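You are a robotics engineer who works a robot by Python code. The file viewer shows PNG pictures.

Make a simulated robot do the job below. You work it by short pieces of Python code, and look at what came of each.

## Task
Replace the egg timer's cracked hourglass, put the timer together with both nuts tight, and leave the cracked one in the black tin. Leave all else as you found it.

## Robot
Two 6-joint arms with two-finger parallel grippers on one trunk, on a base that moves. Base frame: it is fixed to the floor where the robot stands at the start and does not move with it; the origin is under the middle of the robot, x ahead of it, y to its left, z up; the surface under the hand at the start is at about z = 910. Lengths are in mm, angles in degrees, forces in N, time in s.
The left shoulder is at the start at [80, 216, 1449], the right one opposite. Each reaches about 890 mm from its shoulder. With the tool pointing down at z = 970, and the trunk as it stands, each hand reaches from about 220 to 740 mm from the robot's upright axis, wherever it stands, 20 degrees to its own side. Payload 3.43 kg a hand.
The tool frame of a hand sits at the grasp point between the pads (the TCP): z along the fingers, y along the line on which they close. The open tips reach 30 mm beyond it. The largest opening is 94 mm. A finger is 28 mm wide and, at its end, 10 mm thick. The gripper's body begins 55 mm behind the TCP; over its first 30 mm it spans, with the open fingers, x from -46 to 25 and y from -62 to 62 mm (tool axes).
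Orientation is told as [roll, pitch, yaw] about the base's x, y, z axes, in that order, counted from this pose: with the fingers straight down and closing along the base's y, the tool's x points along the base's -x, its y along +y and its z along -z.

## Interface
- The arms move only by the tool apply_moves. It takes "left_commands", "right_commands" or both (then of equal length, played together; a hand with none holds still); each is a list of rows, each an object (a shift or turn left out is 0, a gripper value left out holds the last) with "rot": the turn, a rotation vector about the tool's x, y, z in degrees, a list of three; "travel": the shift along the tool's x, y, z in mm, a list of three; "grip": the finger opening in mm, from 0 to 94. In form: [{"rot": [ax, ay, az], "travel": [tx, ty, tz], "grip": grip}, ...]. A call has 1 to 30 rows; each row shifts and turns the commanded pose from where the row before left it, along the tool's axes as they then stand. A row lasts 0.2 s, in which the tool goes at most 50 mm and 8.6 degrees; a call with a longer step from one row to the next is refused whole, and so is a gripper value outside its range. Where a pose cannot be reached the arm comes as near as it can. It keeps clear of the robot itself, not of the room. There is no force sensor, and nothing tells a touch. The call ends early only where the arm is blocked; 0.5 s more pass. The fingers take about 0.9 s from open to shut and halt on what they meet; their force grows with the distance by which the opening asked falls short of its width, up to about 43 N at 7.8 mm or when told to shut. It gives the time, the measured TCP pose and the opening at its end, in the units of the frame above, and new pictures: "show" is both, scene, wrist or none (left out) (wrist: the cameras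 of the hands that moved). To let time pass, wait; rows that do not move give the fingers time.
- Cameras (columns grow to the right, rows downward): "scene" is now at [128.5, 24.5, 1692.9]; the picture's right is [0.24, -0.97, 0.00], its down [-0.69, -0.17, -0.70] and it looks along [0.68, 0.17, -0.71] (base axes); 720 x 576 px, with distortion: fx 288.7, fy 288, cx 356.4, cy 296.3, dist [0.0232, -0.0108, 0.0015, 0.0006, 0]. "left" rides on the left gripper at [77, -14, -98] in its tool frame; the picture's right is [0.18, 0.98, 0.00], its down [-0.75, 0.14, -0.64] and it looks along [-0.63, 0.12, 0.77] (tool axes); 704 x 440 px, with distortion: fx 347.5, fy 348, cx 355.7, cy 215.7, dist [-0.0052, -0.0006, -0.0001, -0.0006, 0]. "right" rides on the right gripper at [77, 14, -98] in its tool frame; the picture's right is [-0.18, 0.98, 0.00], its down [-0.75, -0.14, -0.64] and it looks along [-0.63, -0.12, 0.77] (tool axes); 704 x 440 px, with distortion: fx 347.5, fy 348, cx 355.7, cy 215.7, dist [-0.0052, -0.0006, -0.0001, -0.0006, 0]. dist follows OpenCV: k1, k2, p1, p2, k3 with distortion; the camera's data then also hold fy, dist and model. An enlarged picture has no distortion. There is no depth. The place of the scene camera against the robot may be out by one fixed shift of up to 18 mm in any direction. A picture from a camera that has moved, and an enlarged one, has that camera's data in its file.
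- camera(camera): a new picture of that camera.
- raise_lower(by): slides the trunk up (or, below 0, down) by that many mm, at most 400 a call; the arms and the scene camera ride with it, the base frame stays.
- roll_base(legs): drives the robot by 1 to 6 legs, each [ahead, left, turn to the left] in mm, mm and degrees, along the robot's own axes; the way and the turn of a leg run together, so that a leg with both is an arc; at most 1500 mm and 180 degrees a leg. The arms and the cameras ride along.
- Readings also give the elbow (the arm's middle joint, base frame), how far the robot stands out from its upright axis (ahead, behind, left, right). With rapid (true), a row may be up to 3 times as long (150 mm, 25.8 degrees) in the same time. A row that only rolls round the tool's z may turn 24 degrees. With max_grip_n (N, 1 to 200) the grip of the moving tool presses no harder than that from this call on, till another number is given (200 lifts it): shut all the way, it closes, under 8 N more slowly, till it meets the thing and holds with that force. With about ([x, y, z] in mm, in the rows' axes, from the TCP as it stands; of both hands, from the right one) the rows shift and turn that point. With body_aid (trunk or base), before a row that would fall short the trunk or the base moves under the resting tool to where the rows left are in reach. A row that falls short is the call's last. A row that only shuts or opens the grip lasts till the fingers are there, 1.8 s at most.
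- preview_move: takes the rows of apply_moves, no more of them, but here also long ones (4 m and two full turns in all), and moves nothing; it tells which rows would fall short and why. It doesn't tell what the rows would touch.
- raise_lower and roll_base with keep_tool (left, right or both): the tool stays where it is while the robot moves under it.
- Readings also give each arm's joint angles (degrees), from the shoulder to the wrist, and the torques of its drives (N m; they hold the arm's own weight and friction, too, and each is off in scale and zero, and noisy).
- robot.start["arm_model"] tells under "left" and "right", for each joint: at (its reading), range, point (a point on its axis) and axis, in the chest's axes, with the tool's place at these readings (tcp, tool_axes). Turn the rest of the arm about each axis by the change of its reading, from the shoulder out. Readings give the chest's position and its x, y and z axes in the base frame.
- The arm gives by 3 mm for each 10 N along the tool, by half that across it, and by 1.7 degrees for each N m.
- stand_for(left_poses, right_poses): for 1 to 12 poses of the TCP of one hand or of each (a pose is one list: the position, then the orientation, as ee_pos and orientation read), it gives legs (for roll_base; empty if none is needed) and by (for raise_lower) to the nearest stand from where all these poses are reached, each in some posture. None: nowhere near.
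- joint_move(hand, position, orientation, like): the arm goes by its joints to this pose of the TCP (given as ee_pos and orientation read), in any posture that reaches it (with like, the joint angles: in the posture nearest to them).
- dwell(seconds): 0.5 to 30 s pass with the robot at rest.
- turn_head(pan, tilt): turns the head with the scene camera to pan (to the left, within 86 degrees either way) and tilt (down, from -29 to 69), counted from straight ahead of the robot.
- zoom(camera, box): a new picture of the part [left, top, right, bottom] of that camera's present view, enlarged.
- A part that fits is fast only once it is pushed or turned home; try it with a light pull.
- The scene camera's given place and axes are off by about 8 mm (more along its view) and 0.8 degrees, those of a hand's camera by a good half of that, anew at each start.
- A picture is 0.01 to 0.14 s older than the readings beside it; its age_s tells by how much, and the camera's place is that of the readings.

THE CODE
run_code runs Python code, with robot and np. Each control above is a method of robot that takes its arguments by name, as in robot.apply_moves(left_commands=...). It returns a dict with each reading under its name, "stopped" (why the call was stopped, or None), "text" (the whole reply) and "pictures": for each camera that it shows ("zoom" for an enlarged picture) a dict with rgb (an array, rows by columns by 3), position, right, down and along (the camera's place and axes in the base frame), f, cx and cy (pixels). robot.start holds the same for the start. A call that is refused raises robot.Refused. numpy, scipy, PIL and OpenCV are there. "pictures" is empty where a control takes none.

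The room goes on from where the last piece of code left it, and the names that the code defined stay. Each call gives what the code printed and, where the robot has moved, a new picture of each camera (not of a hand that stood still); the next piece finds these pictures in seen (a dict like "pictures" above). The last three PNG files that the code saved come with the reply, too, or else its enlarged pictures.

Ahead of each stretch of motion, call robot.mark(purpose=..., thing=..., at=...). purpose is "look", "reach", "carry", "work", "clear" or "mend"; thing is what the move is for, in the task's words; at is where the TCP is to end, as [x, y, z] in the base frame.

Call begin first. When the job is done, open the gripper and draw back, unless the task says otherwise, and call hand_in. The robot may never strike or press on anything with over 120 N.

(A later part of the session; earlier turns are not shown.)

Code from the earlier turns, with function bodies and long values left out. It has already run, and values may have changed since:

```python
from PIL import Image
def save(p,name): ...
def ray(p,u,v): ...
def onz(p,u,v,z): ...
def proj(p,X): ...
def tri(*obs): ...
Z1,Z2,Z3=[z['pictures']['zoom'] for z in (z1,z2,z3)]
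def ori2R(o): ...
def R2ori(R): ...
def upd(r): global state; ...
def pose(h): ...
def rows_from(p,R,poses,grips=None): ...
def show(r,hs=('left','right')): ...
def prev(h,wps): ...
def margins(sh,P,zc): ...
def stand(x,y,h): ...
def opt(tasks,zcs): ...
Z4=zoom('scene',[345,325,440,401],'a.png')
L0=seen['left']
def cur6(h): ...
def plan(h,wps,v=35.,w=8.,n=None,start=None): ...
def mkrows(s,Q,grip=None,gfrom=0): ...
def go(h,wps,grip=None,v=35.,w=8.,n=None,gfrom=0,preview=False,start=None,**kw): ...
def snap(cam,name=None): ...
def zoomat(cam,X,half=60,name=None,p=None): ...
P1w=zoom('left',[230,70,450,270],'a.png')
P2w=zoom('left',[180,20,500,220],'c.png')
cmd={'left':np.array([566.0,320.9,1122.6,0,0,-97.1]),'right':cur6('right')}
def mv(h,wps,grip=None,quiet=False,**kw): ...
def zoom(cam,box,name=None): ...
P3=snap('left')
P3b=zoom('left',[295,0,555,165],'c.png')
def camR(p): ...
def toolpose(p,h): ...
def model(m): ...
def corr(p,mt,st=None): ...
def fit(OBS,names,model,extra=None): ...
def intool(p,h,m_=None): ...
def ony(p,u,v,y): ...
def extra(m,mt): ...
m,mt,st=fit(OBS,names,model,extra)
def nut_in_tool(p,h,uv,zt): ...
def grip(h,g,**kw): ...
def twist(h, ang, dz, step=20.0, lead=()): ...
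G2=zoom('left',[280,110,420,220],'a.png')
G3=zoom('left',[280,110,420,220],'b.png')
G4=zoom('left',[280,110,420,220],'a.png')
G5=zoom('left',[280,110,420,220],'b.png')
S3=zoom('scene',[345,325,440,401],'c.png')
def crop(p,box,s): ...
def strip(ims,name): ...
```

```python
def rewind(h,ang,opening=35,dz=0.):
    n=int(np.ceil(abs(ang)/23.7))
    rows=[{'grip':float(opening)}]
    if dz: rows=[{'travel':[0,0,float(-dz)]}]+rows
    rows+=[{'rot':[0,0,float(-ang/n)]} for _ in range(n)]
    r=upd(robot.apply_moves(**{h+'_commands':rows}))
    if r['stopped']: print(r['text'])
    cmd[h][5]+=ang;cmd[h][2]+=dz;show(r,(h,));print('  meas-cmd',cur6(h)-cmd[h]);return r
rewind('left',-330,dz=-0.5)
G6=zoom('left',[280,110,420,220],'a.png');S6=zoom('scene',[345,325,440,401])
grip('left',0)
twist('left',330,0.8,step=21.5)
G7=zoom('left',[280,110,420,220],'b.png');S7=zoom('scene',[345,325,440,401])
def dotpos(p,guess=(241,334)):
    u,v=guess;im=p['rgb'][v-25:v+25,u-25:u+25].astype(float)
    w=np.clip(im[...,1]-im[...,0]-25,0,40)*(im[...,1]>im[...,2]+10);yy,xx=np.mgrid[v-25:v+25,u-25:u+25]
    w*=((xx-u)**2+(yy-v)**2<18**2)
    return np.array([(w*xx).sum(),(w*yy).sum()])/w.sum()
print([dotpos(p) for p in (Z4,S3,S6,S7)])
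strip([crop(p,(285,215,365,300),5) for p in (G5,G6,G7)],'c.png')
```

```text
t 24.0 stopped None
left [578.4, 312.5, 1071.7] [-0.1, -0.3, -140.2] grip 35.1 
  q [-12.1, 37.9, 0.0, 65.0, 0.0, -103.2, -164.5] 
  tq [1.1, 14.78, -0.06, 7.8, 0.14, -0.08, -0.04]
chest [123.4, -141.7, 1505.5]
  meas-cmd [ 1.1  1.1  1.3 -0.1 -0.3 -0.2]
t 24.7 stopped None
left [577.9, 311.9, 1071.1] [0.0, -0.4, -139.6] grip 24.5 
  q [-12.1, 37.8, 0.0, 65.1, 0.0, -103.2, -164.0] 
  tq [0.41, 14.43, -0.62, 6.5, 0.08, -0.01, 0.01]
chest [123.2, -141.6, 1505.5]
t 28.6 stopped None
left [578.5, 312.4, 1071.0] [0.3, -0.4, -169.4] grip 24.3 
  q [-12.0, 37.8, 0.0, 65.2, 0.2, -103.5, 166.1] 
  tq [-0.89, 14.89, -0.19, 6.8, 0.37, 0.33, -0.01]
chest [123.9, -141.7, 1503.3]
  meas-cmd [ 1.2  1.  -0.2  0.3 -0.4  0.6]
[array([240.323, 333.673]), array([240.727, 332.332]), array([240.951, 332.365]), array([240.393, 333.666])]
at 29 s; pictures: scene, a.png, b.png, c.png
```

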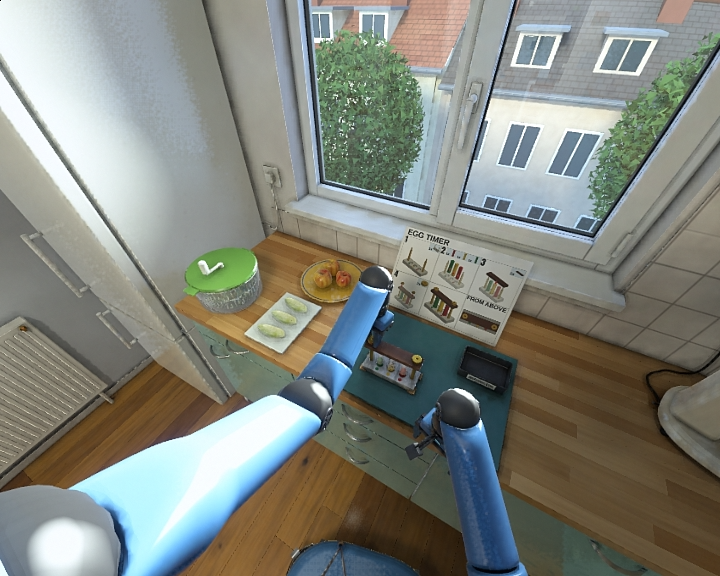

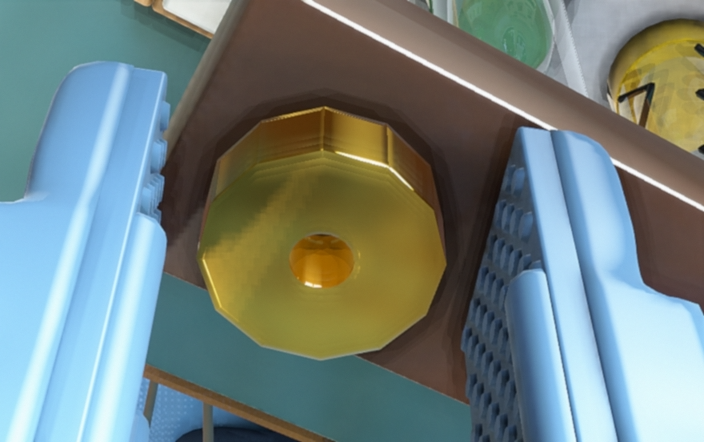

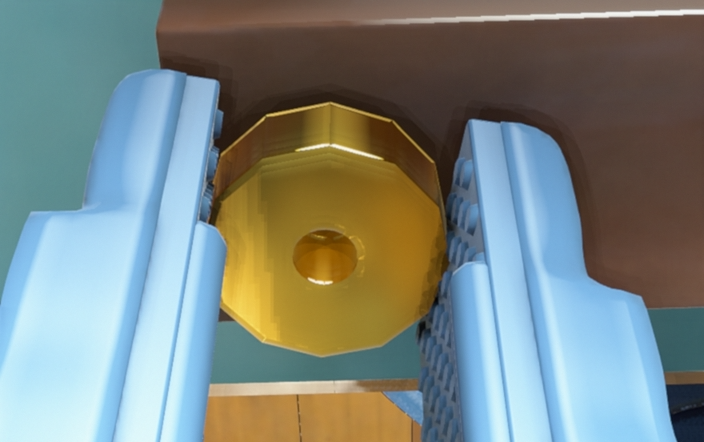

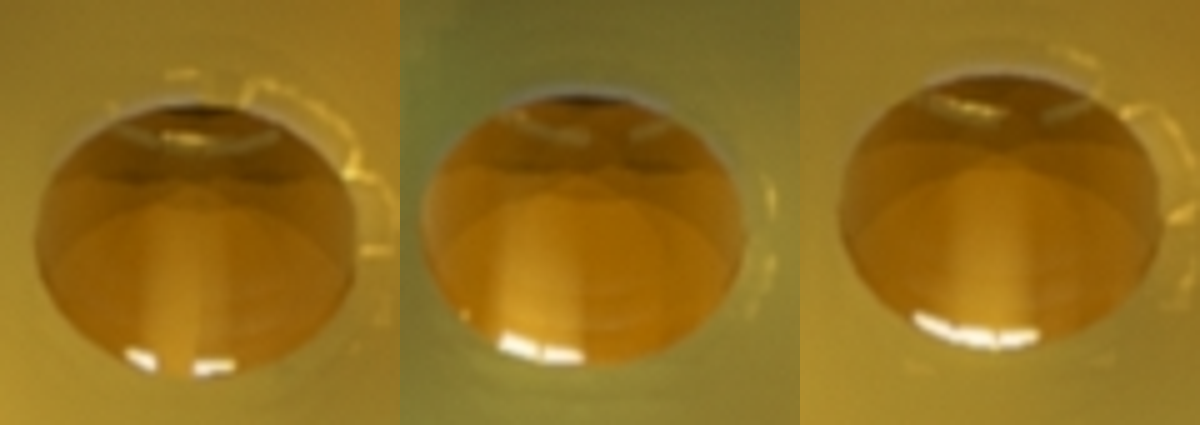

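```python
def dmove(h,d,n=1,**kw):
    w=cmd[h].copy();w[:3]+=d;return mv(h,[list(w)],n=n,**kw)
dmove('left',[0,0,3],n=2)
G8=zoom('left',[280,110,420,220],'a.png');S8=zoom('scene',[345,325,440,401])
print(dotpos(S7),dotpos(S8))
strip([crop(p,(100,70,330,370),3) for p in (S7,S8)],'b.png')
```

```text
t 29.1 stopped None
left [578.3, 312.5, 1071.2] [0.1, -0.4, -169.8] grip 24.3 
  q [-12.0, 37.8, 0.0, 65.3, 0.1, -103.6, 165.9] 
  tq [-0.75, 17.55, -0.42, 8.9, 0.27, 0.02, 0.02]
chest [124.2, -141.2, 1504.9]
  meas-cmd [ 1.   1.1 -3.   0.1 -0.4  0.2]
[240.393 333.666] [240.587 332.905]
at 29 s; pictures: scene, a.png, b.png
```

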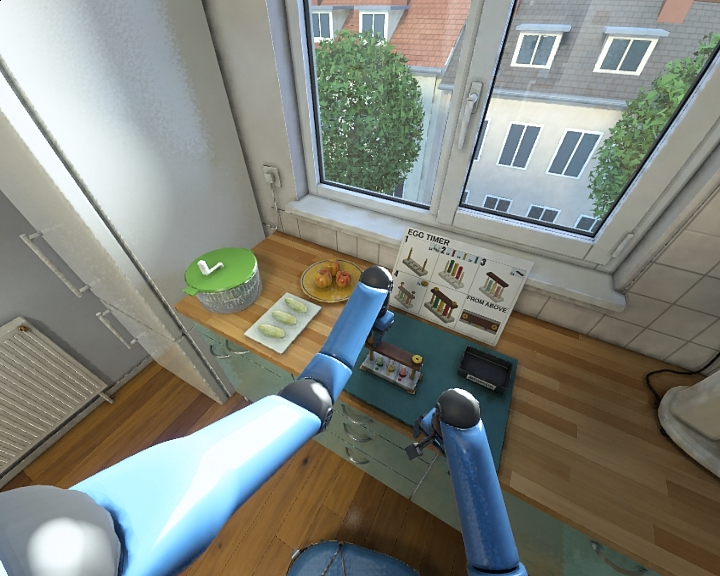

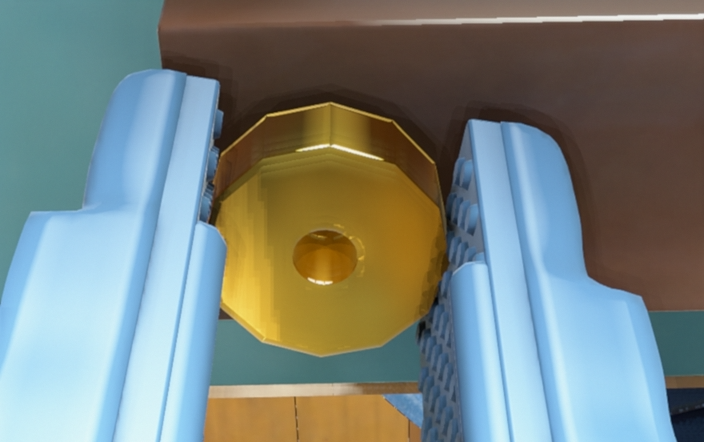

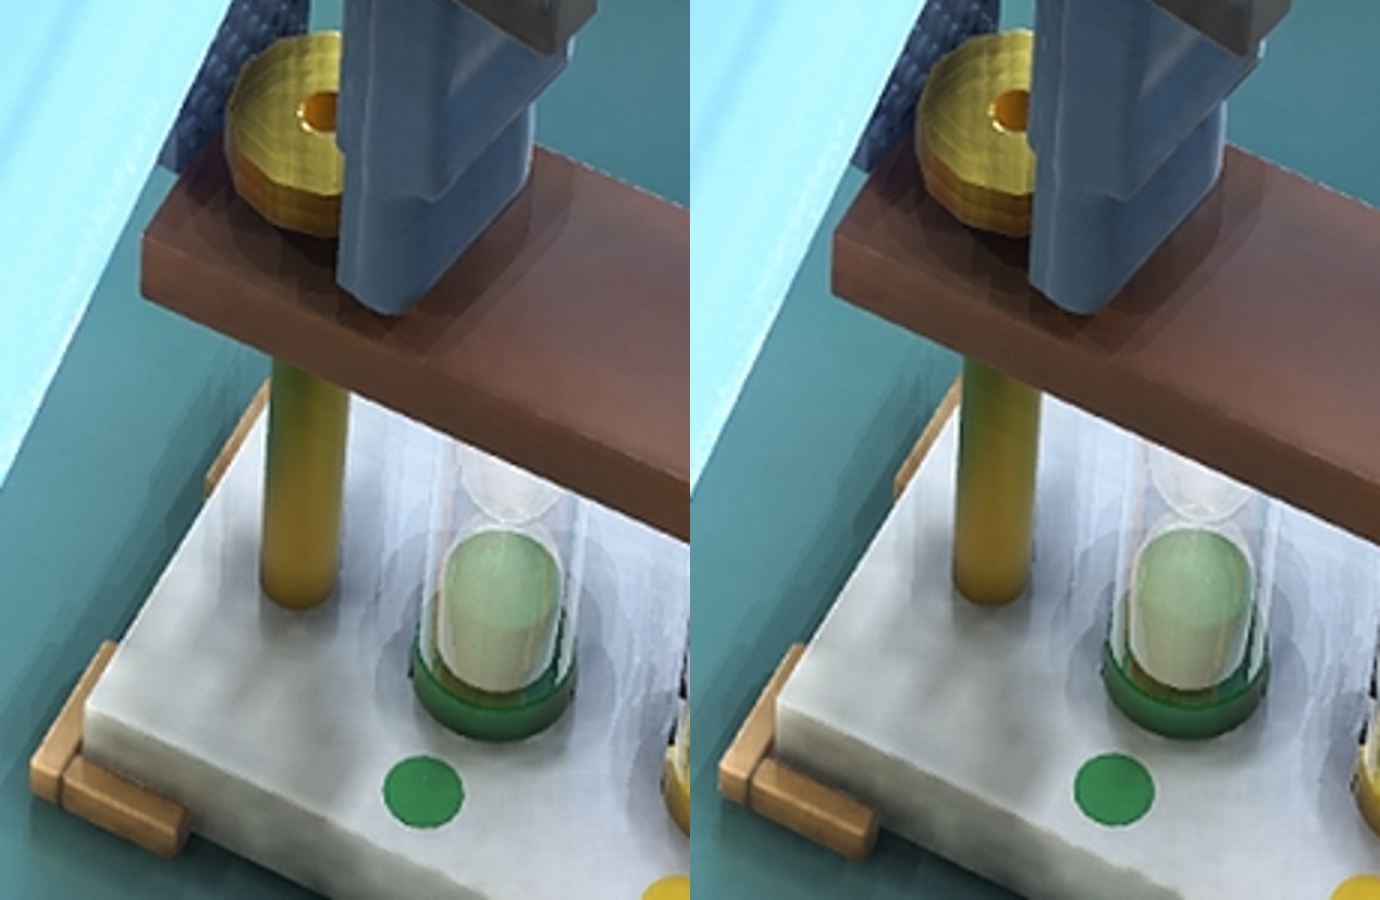

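```python
print(toolpose(G7,'left')[0],toolpose(G8,'left')[0])
rewind('left',-330,dz=-2.8)
G9=zoom('left',[280,110,420,220],'a.png')
grip('left',0)
twist('left',330,2.8,step=22)
G10=zoom('left',[280,110,420,220],'b.png');S10=zoom('scene',[345,325,440,401])
print(dotpos(S10),toolpose(G9,'left')[0],toolpose(G10,'left')[0])
strip([crop(p,(100,70,330,370),3) for p in (S8,S10)],'c.png')
```

```text
[ 577.686  312.902 1071.561] [ 578.421  313.621 1071.716]
t 33.1 stopped None
left [578.2, 312.6, 1071.4] [-0.1, -0.3, -140.1] grip 35.4 
  q [-12.1, 37.7, 0.0, 65.3, -0.1, -103.3, -164.2] 
  tq [0.3, 14.52, -0.54, 6.83, 0.03, 0.03, 0.04]
chest [123.2, -143.0, 1504.7]
  meas-cmd [ 0.9  1.2  0.  -0.1 -0.3 -0.1]
t 34.1 stopped None
left [577.6, 312.2, 1071.0] [-0.1, -0.2, -140.0] grip 24.4 
  q [-12.1, 37.6, 0.0, 65.7, -0.1, -103.5, -164.2] 
  tq [0.46, 13.93, -0.81, 6.52, 0.16, -0.26, 0.01]
chest [123.2, -142.9, 1504.7]
t 38.1 stopped None
left [578.4, 312.7, 1072.6] [0.2, -0.6, -169.8] grip 24.4 
  q [-12.0, 38.1, 0.0, 65.1, 0.1, -103.7, 165.9] 
  tq [0.92, 16.76, -0.2, 8.26, 0.03, 0.27, -0.12]
chest [123.4, -142.6, 1504.6]
  meas-cmd [ 1.1  1.3 -1.6  0.2 -0.6  0.2]
[241.982 332.036] [ 578.664  312.892 1071.186] [ 578.879  311.967 1073.469]
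at 38 s; pictures: scene, a.png, b.png, c.png
```

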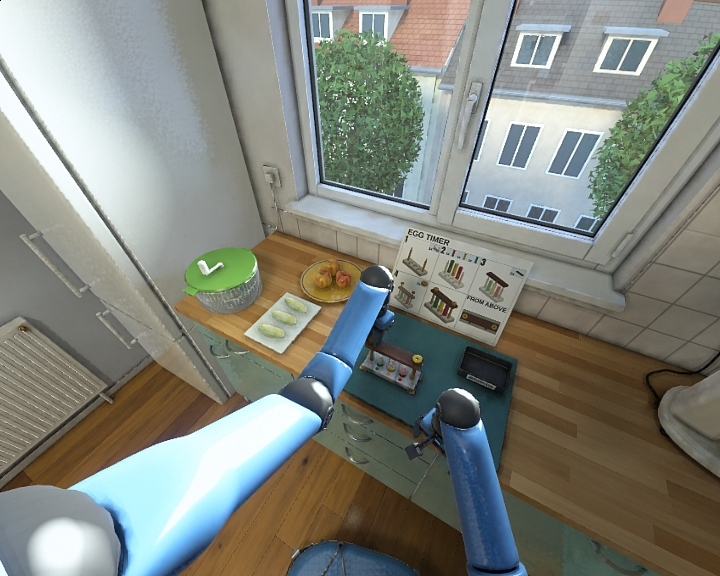

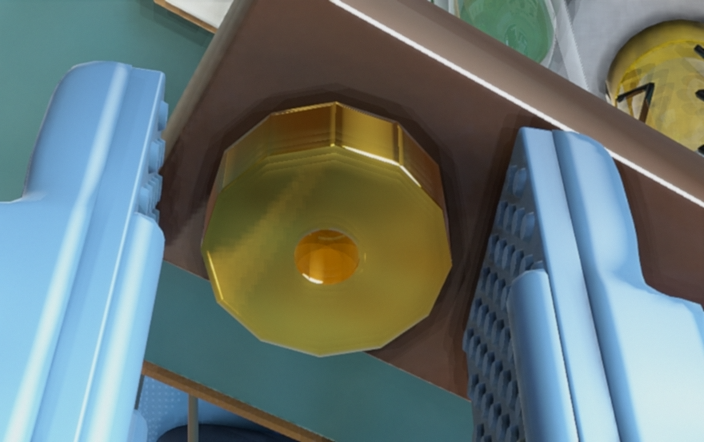

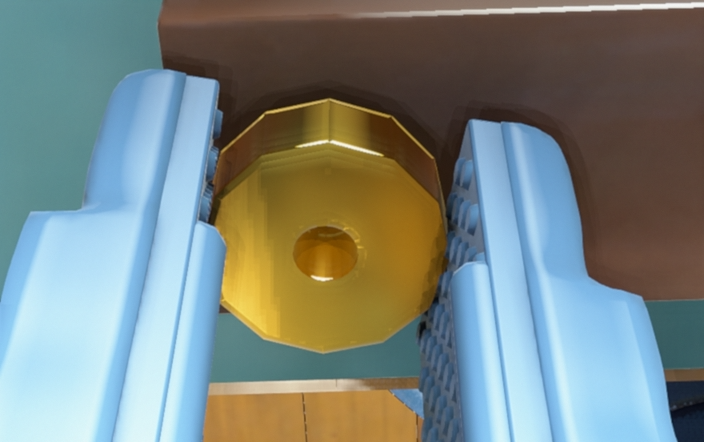

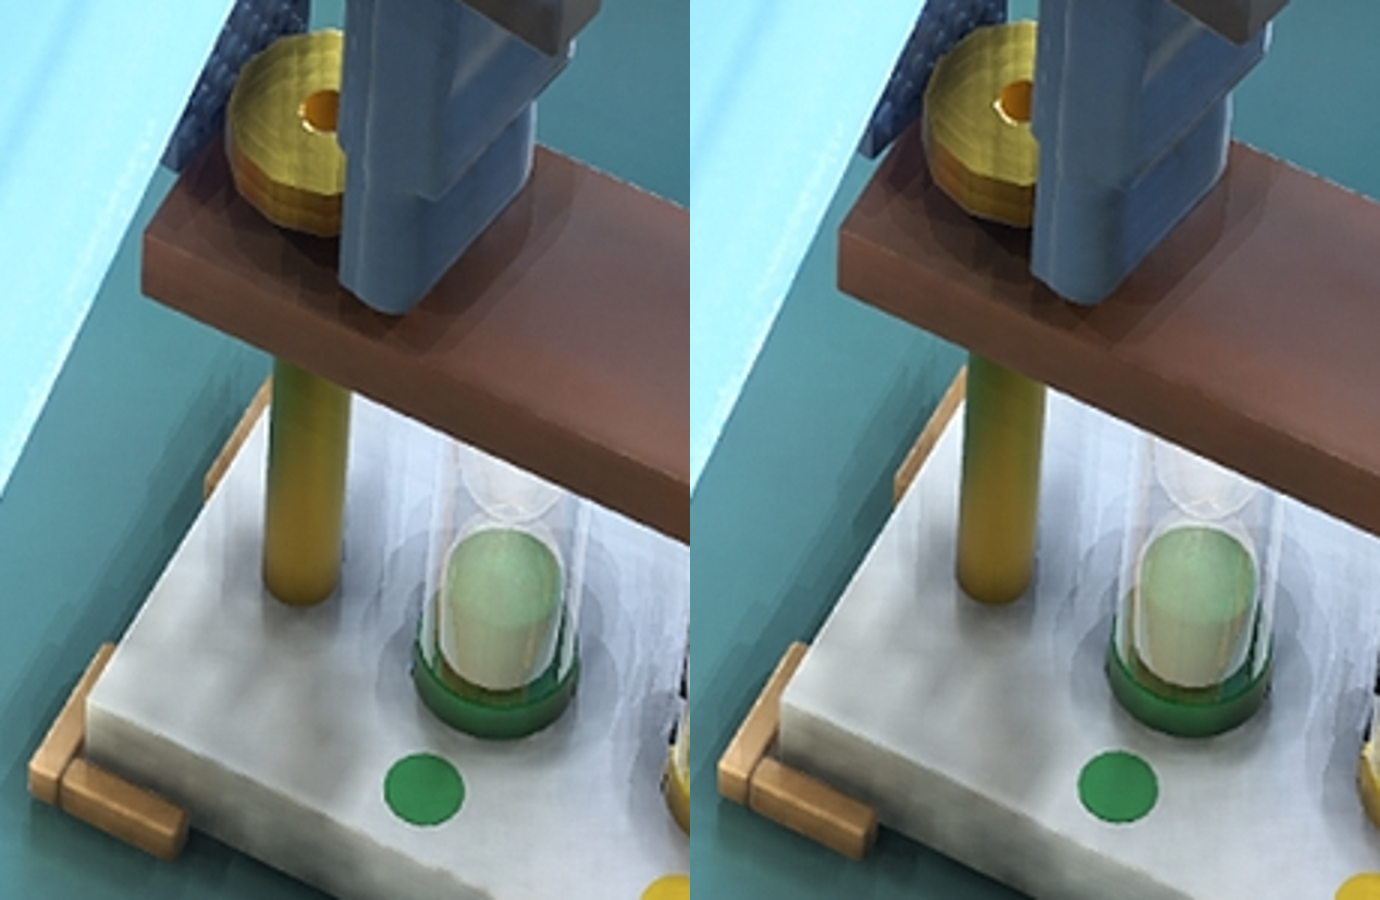

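```python
dmove('left',[0,0,2],n=2)
G11=zoom('left',[280,110,420,220],'b.png');S11=zoom('scene',[345,325,440,401])
print(dotpos(S11),toolpose(G11,'left')[0])
strip([crop(p,(100,70,330,370),3) for p in (S10,S11)],'c.png')
```

```text
t 38.6 stopped None
left [578.4, 312.7, 1072.7] [0.3, -0.6, -169.9] grip 24.4 
  q [-12.0, 38.1, 0.0, 65.1, 0.1, -103.7, 165.8] 
  tq [0.86, 17.94, -0.43, 9.77, -0.12, 0.03, -0.07]
chest [123.6, -142.8, 1504.6]
  meas-cmd [ 1.1  1.3 -3.5  0.3 -0.6  0.1]
[241.267 331.946] [ 578.854  311.948 1073.565]
at 39 s; pictures: scene, b.png, c.png
```

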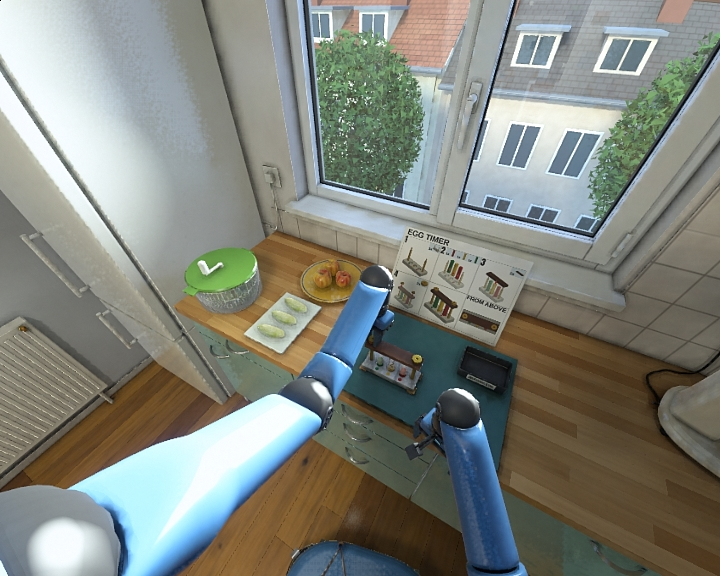

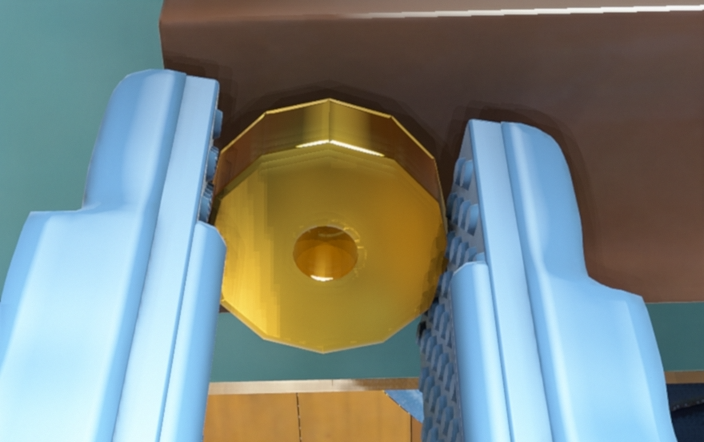

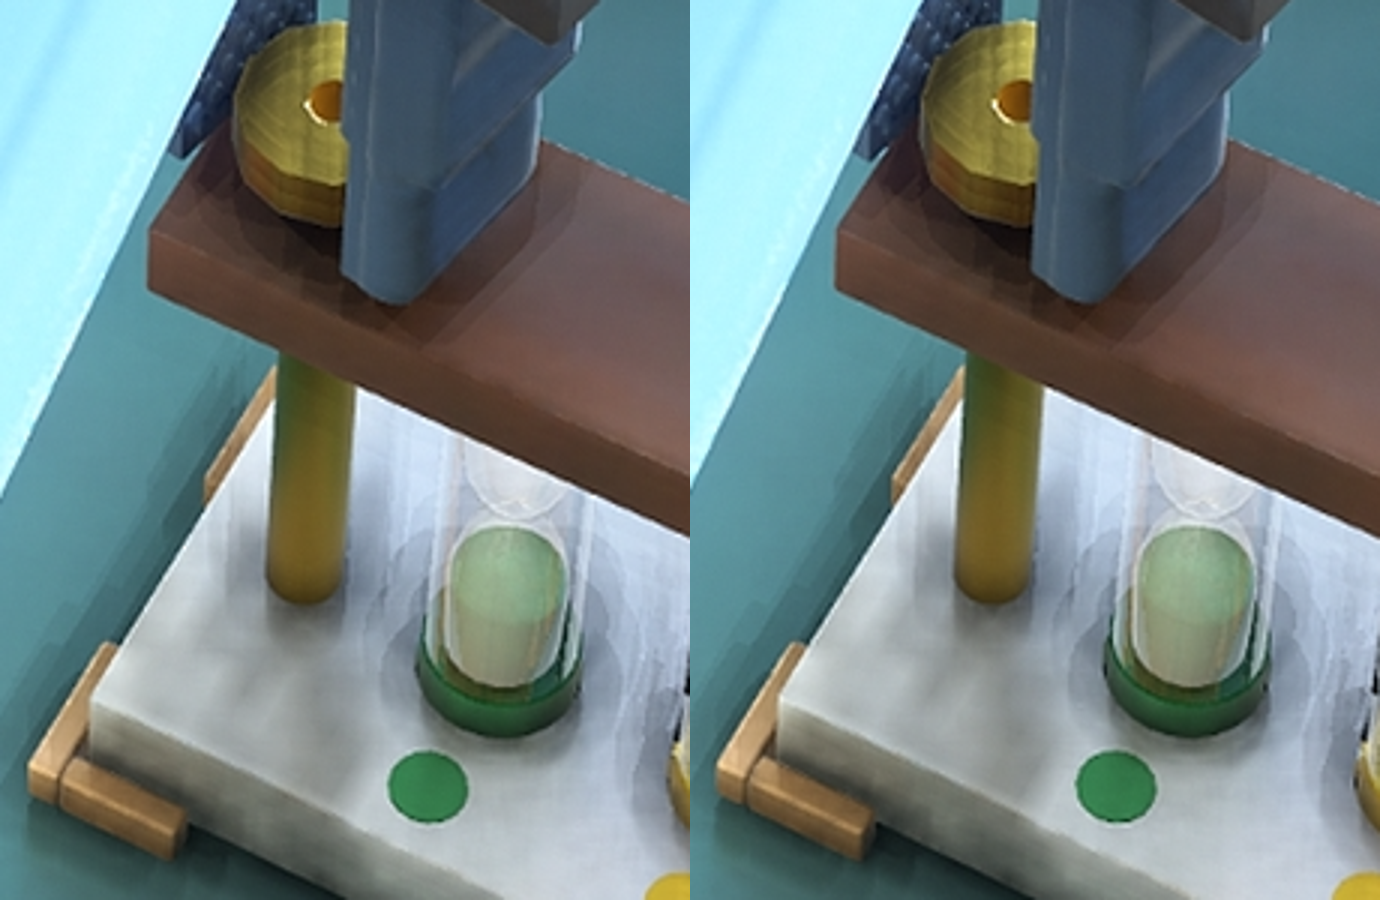

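```python
rewind('left',-330,dz=-3.9)
G12=zoom('left',[280,110,420,220],'a.png')
grip('left',0)
twist('left',330,3.5,step=22.5)
G13=zoom('left',[280,110,420,220],'b.png');S13=zoom('scene',[345,325,440,401])
print(dotpos(S13),toolpose(G12,'left')[0],toolpose(G13,'left')[0])
strip([crop(p,(100,70,330,370),3) for p in (S11,S13)],'c.png')
```

```text
t 42.8 stopped None
left [578.2, 312.8, 1072.3] [0.0, -0.4, -139.9] grip 34.3 
  q [-12.1, 38.0, 0.0, 65.1, -0.1, -103.5, -164.3] 
  tq [0.7, 14.99, -0.17, 6.35, 0.08, 0.03, 0.11]
chest [123.2, -143.1, 1504.7]
  meas-cmd [ 0.9  1.4  0.   0.  -0.4  0.1]
t 43.6 stopped None
left [579.4, 312.8, 1071.8] [0.0, -0.4, -139.8] grip 23.1 
  q [-12.1, 38.1, 0.0, 64.9, -0.1, -103.4, -164.2] 
  tq [0.85, 14.67, -0.46, 6.6, 0.01, 0.0, -0.07]
chest [123.2, -143.0, 1504.7]
t 47.7 stopped None
left [579.7, 312.5, 1074.0] [0.1, 0.0, -169.7] grip 23.1 
  q [-12.0, 37.7, 0.0, 65.8, 0.0, -103.6, 165.9] 
  tq [0.64, 16.55, -0.49, 8.7, 0.02, 0.03, -0.08]
chest [123.7, -142.6, 1504.6]
  meas-cmd [ 2.4  1.1 -1.8  0.1  0.   0.3]
[240.511 333.557] [ 580.343  313.701 1073.06 ] [ 579.543  313.246 1074.029]
at 48 s; pictures: scene, a.png, b.png, c.png
```

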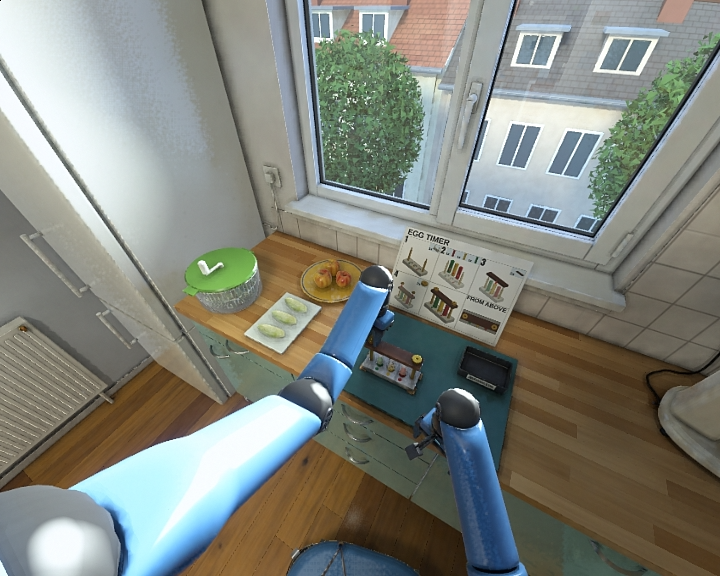

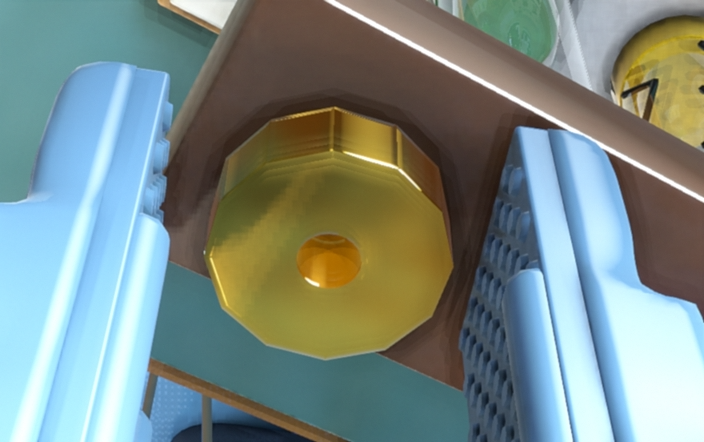

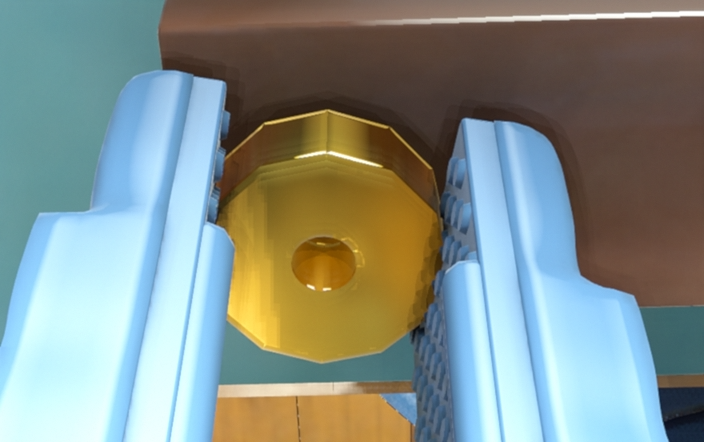

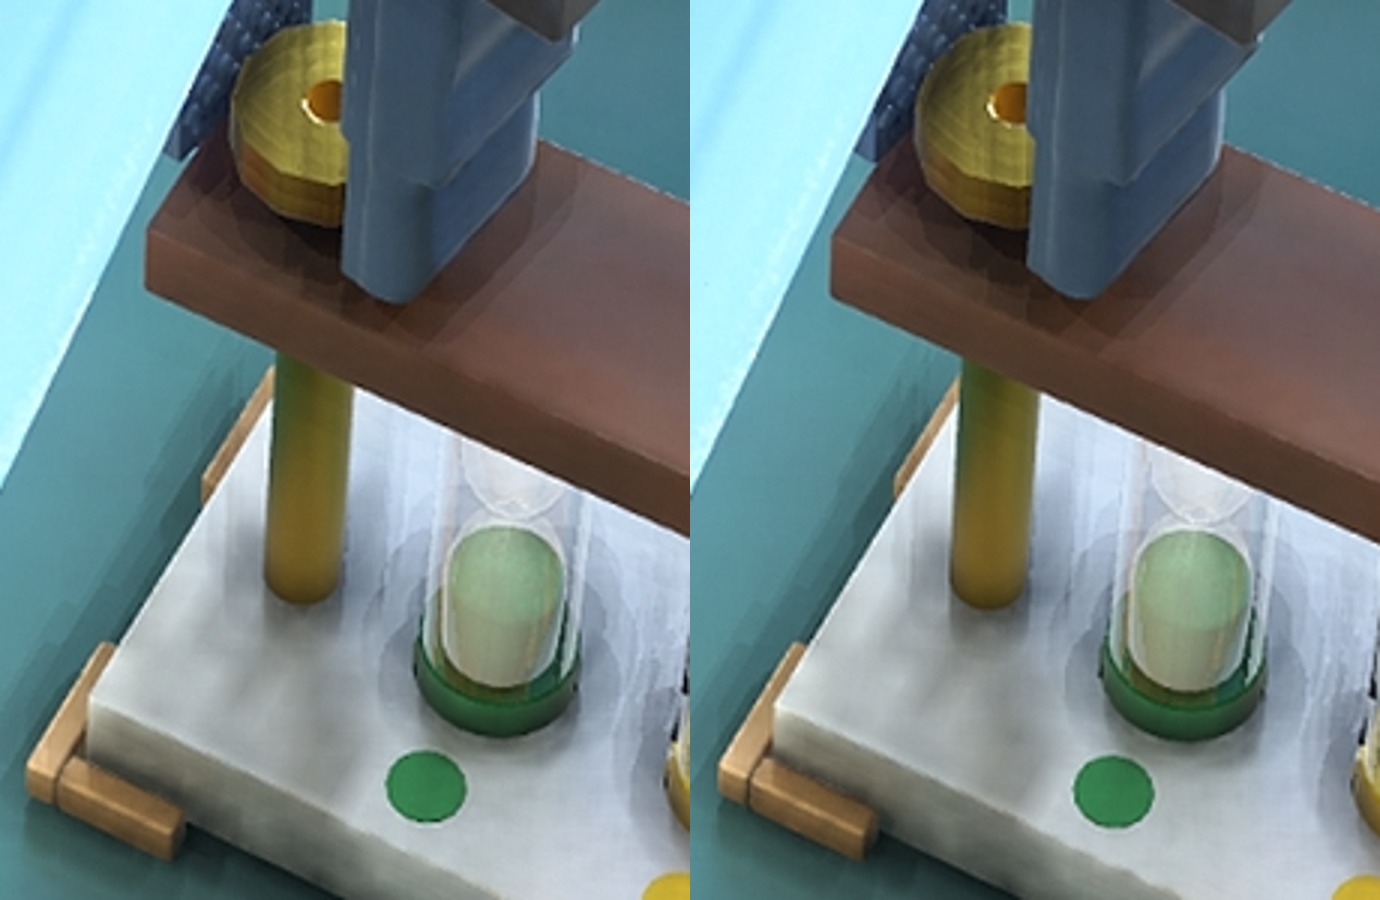

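```python
rewind('left',-330,dz=-2.8)
G14=zoom('left',[280,110,420,220],'a.png')
grip('left',0)
twist('left',330,3.5,step=22.5)
G15=zoom('left',[280,110,420,220],'b.png');S15=zoom('scene',[345,325,440,401])
print(dotpos(S15),toolpose(G14,'left')[0],toolpose(G15,'left')[0])
strip([crop(p,(100,70,330,370),3) for p in (S13,S15)],'c.png')
```

```text
t 51.5 stopped None
left [579.3, 312.2, 1073.4] [-0.3, -0.3, -139.7] grip 34.9 
  q [-12.1, 38.0, 0.0, 65.1, -0.1, -103.6, -164.0] 
  tq [0.36, 14.89, -0.51, 6.84, 0.04, 0.01, 0.06]
chest [123.3, -143.0, 1504.7]
  meas-cmd [ 2.   0.8  0.4 -0.3 -0.3  0.3]
t 52.3 stopped None
left [578.0, 311.7, 1073.8] [-0.3, -0.4, -139.7] grip 24.6 
  q [-12.2, 38.0, 0.0, 65.2, -0.2, -103.7, -164.0] 
  tq [0.65, 14.63, -0.24, 6.83, 0.16, 0.11, 0.04]
chest [122.7, -143.2, 1504.7]
t 56.4 stopped None
left [577.4, 313.0, 1075.5] [0.2, -0.2, -169.4] grip 24.0 
  q [-12.0, 37.9, 0.0, 66.0, 0.1, -104.0, 166.3] 
  tq [1.0, 15.11, -0.58, 7.3, 0.02, 0.04, 0.03]
chest [123.2, -142.9, 1504.7]
  meas-cmd [ 0.1  1.6 -1.   0.2 -0.2  0.6]
[240.753 334.755] [ 578.735  312.346 1072.294] [ 578.32   313.527 1076.076]
at 56 s; pictures: scene, a.png, b.png, c.png
```

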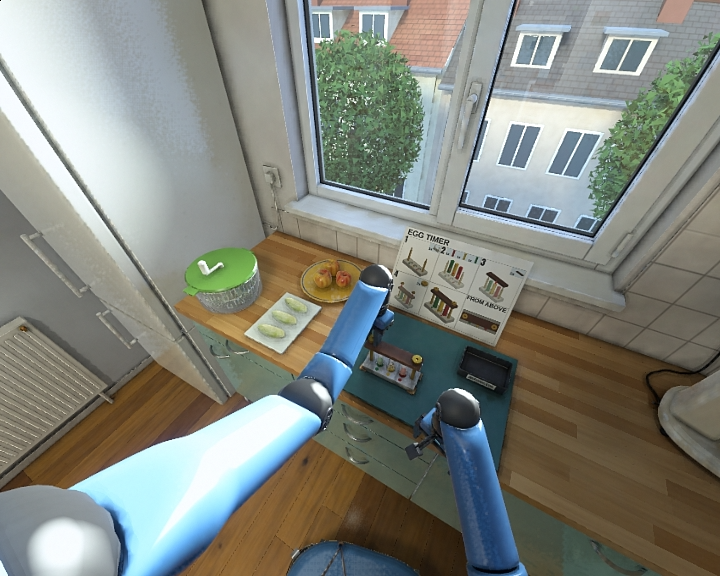

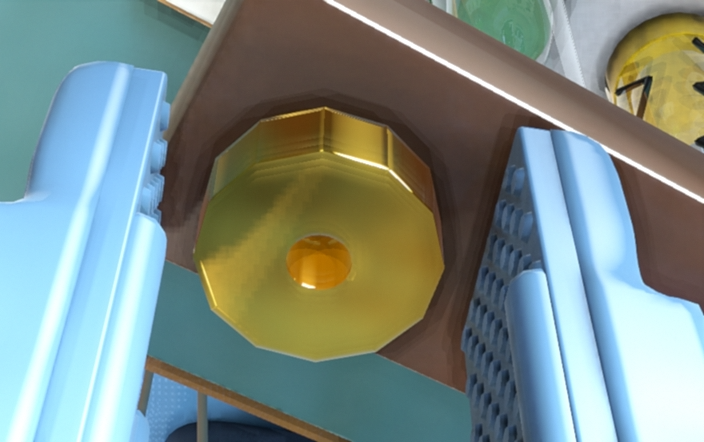

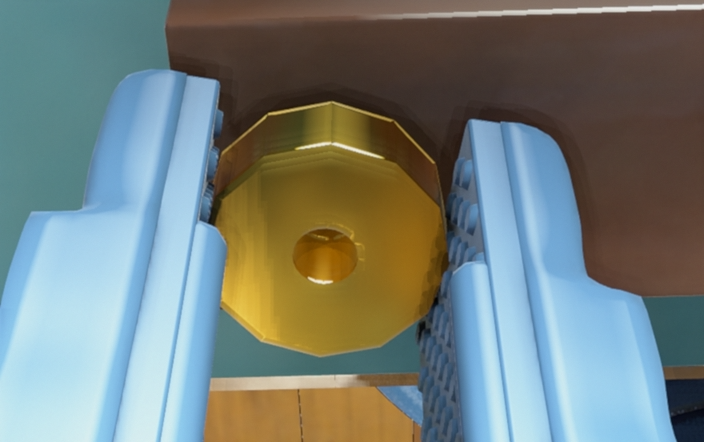

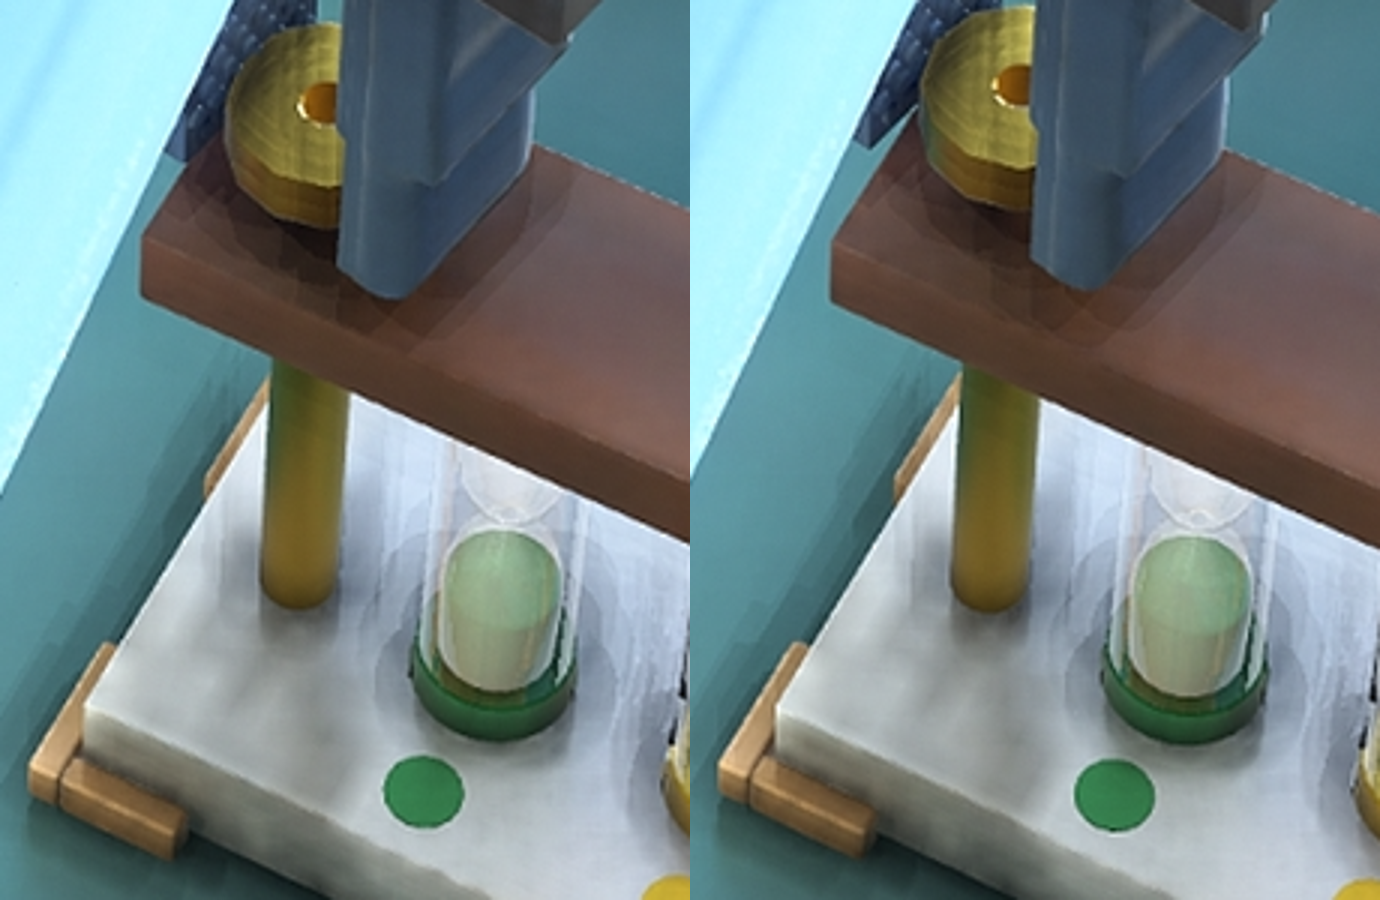

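```python
cl=lambda p:corr(p,mt['left'])
cs=lambda p:corr(p,mt['scene'])
cr=lambda p:corr(p,mt['right'])
print('mat FL',tri((cl(L0),281,9),(cl(P3),128,98),(cl(robot.start['pictures']['left']),268,21)))
print('block',tri((cl(P2w),283,77),(cl(P1w),304,27),(cl(P3b),44,238),(cs(Z4),110,326)))
def TW(u,v,z=0):
    c,s=np.cos(np.radians(m['yaw'])),np.sin(np.radians(m['yaw']));return np.array([m['cx']+c*u-s*v,m['cy']+s*u+c*v,z])
def TU(X):
    c,s=np.cos(np.radians(m['yaw'])),np.sin(np.radians(m['yaw']));d=np.array(X[:2])-[m['cx'],m['cy']];return np.array([c*d[0]+s*d[1],-s*d[0]+c*d[1],X[2]])
for z in (910,914,918,922): print(z,TU(onz(cs(Z4),160,355,z)),TU(onz(cs(Z4),160,339,z+8)),TU(onz(cs(Z2),133,449,z)),TU(onz(cs(Z2),300,436,z)),TU(onz(cs(Z4),300,421,z)))
robot.mark(purpose='carry',thing='left nut',at=[484,363,950])
dmove('left',[0,0,16],n=3)
G16=zoom('left',[250,60,450,220],'b.png');S16=zoom('scene',[355,325,395,357],'c.png')
```

```text
mat FL (array([411.879, 411.294, 920.645]), [0.96, 1.6, 1.96])
block (array([536.378, 320.269, 927.168]), [1.48, 1.3, 1.38, 0.12])
910 [-29.663  70.903 910.   ] [-27.178  72.409 918.   ] [-17.362  88.745 910.   ] [-20.237  17.735 910.   ] [-28.806   6.023 910.   ]
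914 [-31.773  69.907 914.   ] [-29.32   71.396 922.   ] [-19.968  88.074 914.   ] [-22.829  17.431 914.   ] [-30.919   5.339 914.   ]
918 [-33.883  68.911 918.   ] [-31.462  70.383 926.   ] [-22.574  87.404 918.   ] [-25.42   17.128 918.   ] [-33.033   4.656 918.   ]
922 [-35.992  67.915 922.   ] [-33.604  69.369 930.   ] [-25.181  86.733 922.   ] [-28.011  16.824 922.   ] [-35.147   3.972 922.   ]
t 57.4 stopped None
left [578.6, 312.4, 1093.2] [0.2, -0.1, -169.6] grip 0.0 
  q [-12.0, 38.2, 0.0, 68.2, 0.1, -106.6, 166.1] 
  tq [0.36, 15.12, -0.04, 6.45, 0.02, 0.01, -0.01]
chest [123.1, -143.0, 1504.7]
  meas-cmd [ 1.3  1.   0.7  0.2 -0.1  0.4]
at 57 s; pictures: scene, left, b.png, c.png
```

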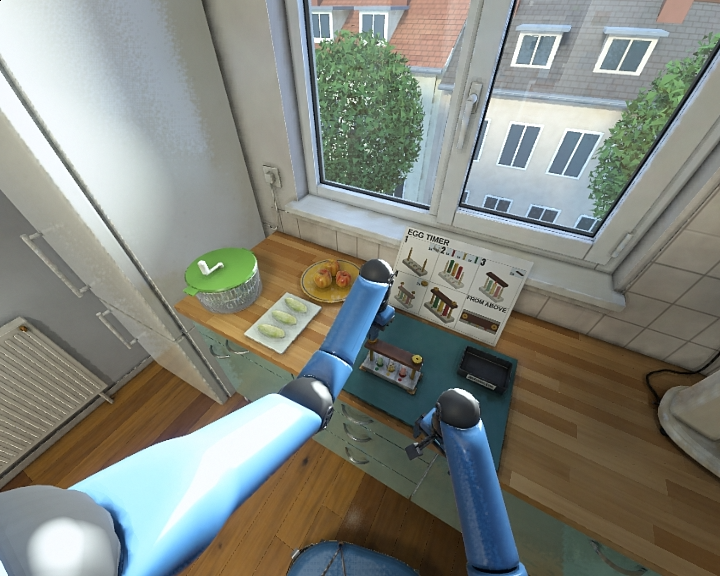

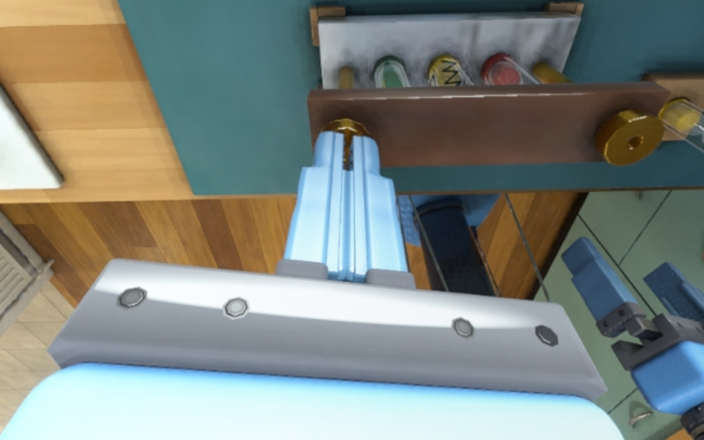

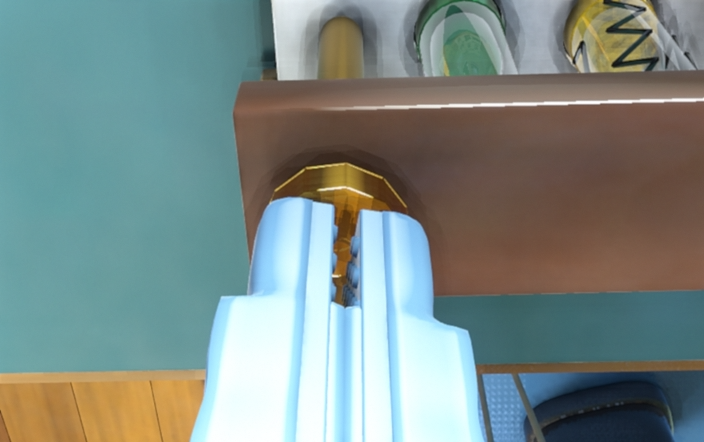

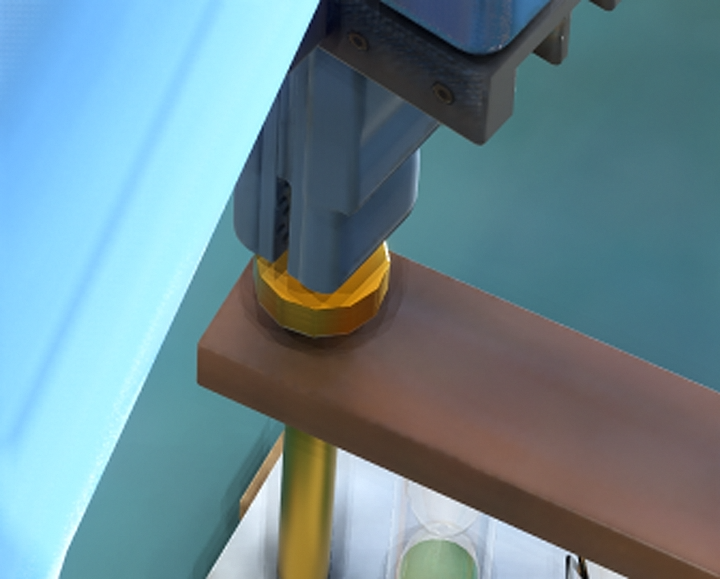

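```python
S17=zoom('scene',[345,325,440,401],'a.png');print(dotpos(S17))
strip([crop(p,(100,70,330,370),3) for p in (Z4,S15,S17)],'c.png')
G17=zoom('left',[290,85,410,175],'b.png')
```

```text
[240.562 334.664]
at 57 s; pictures: a.png, b.png
```

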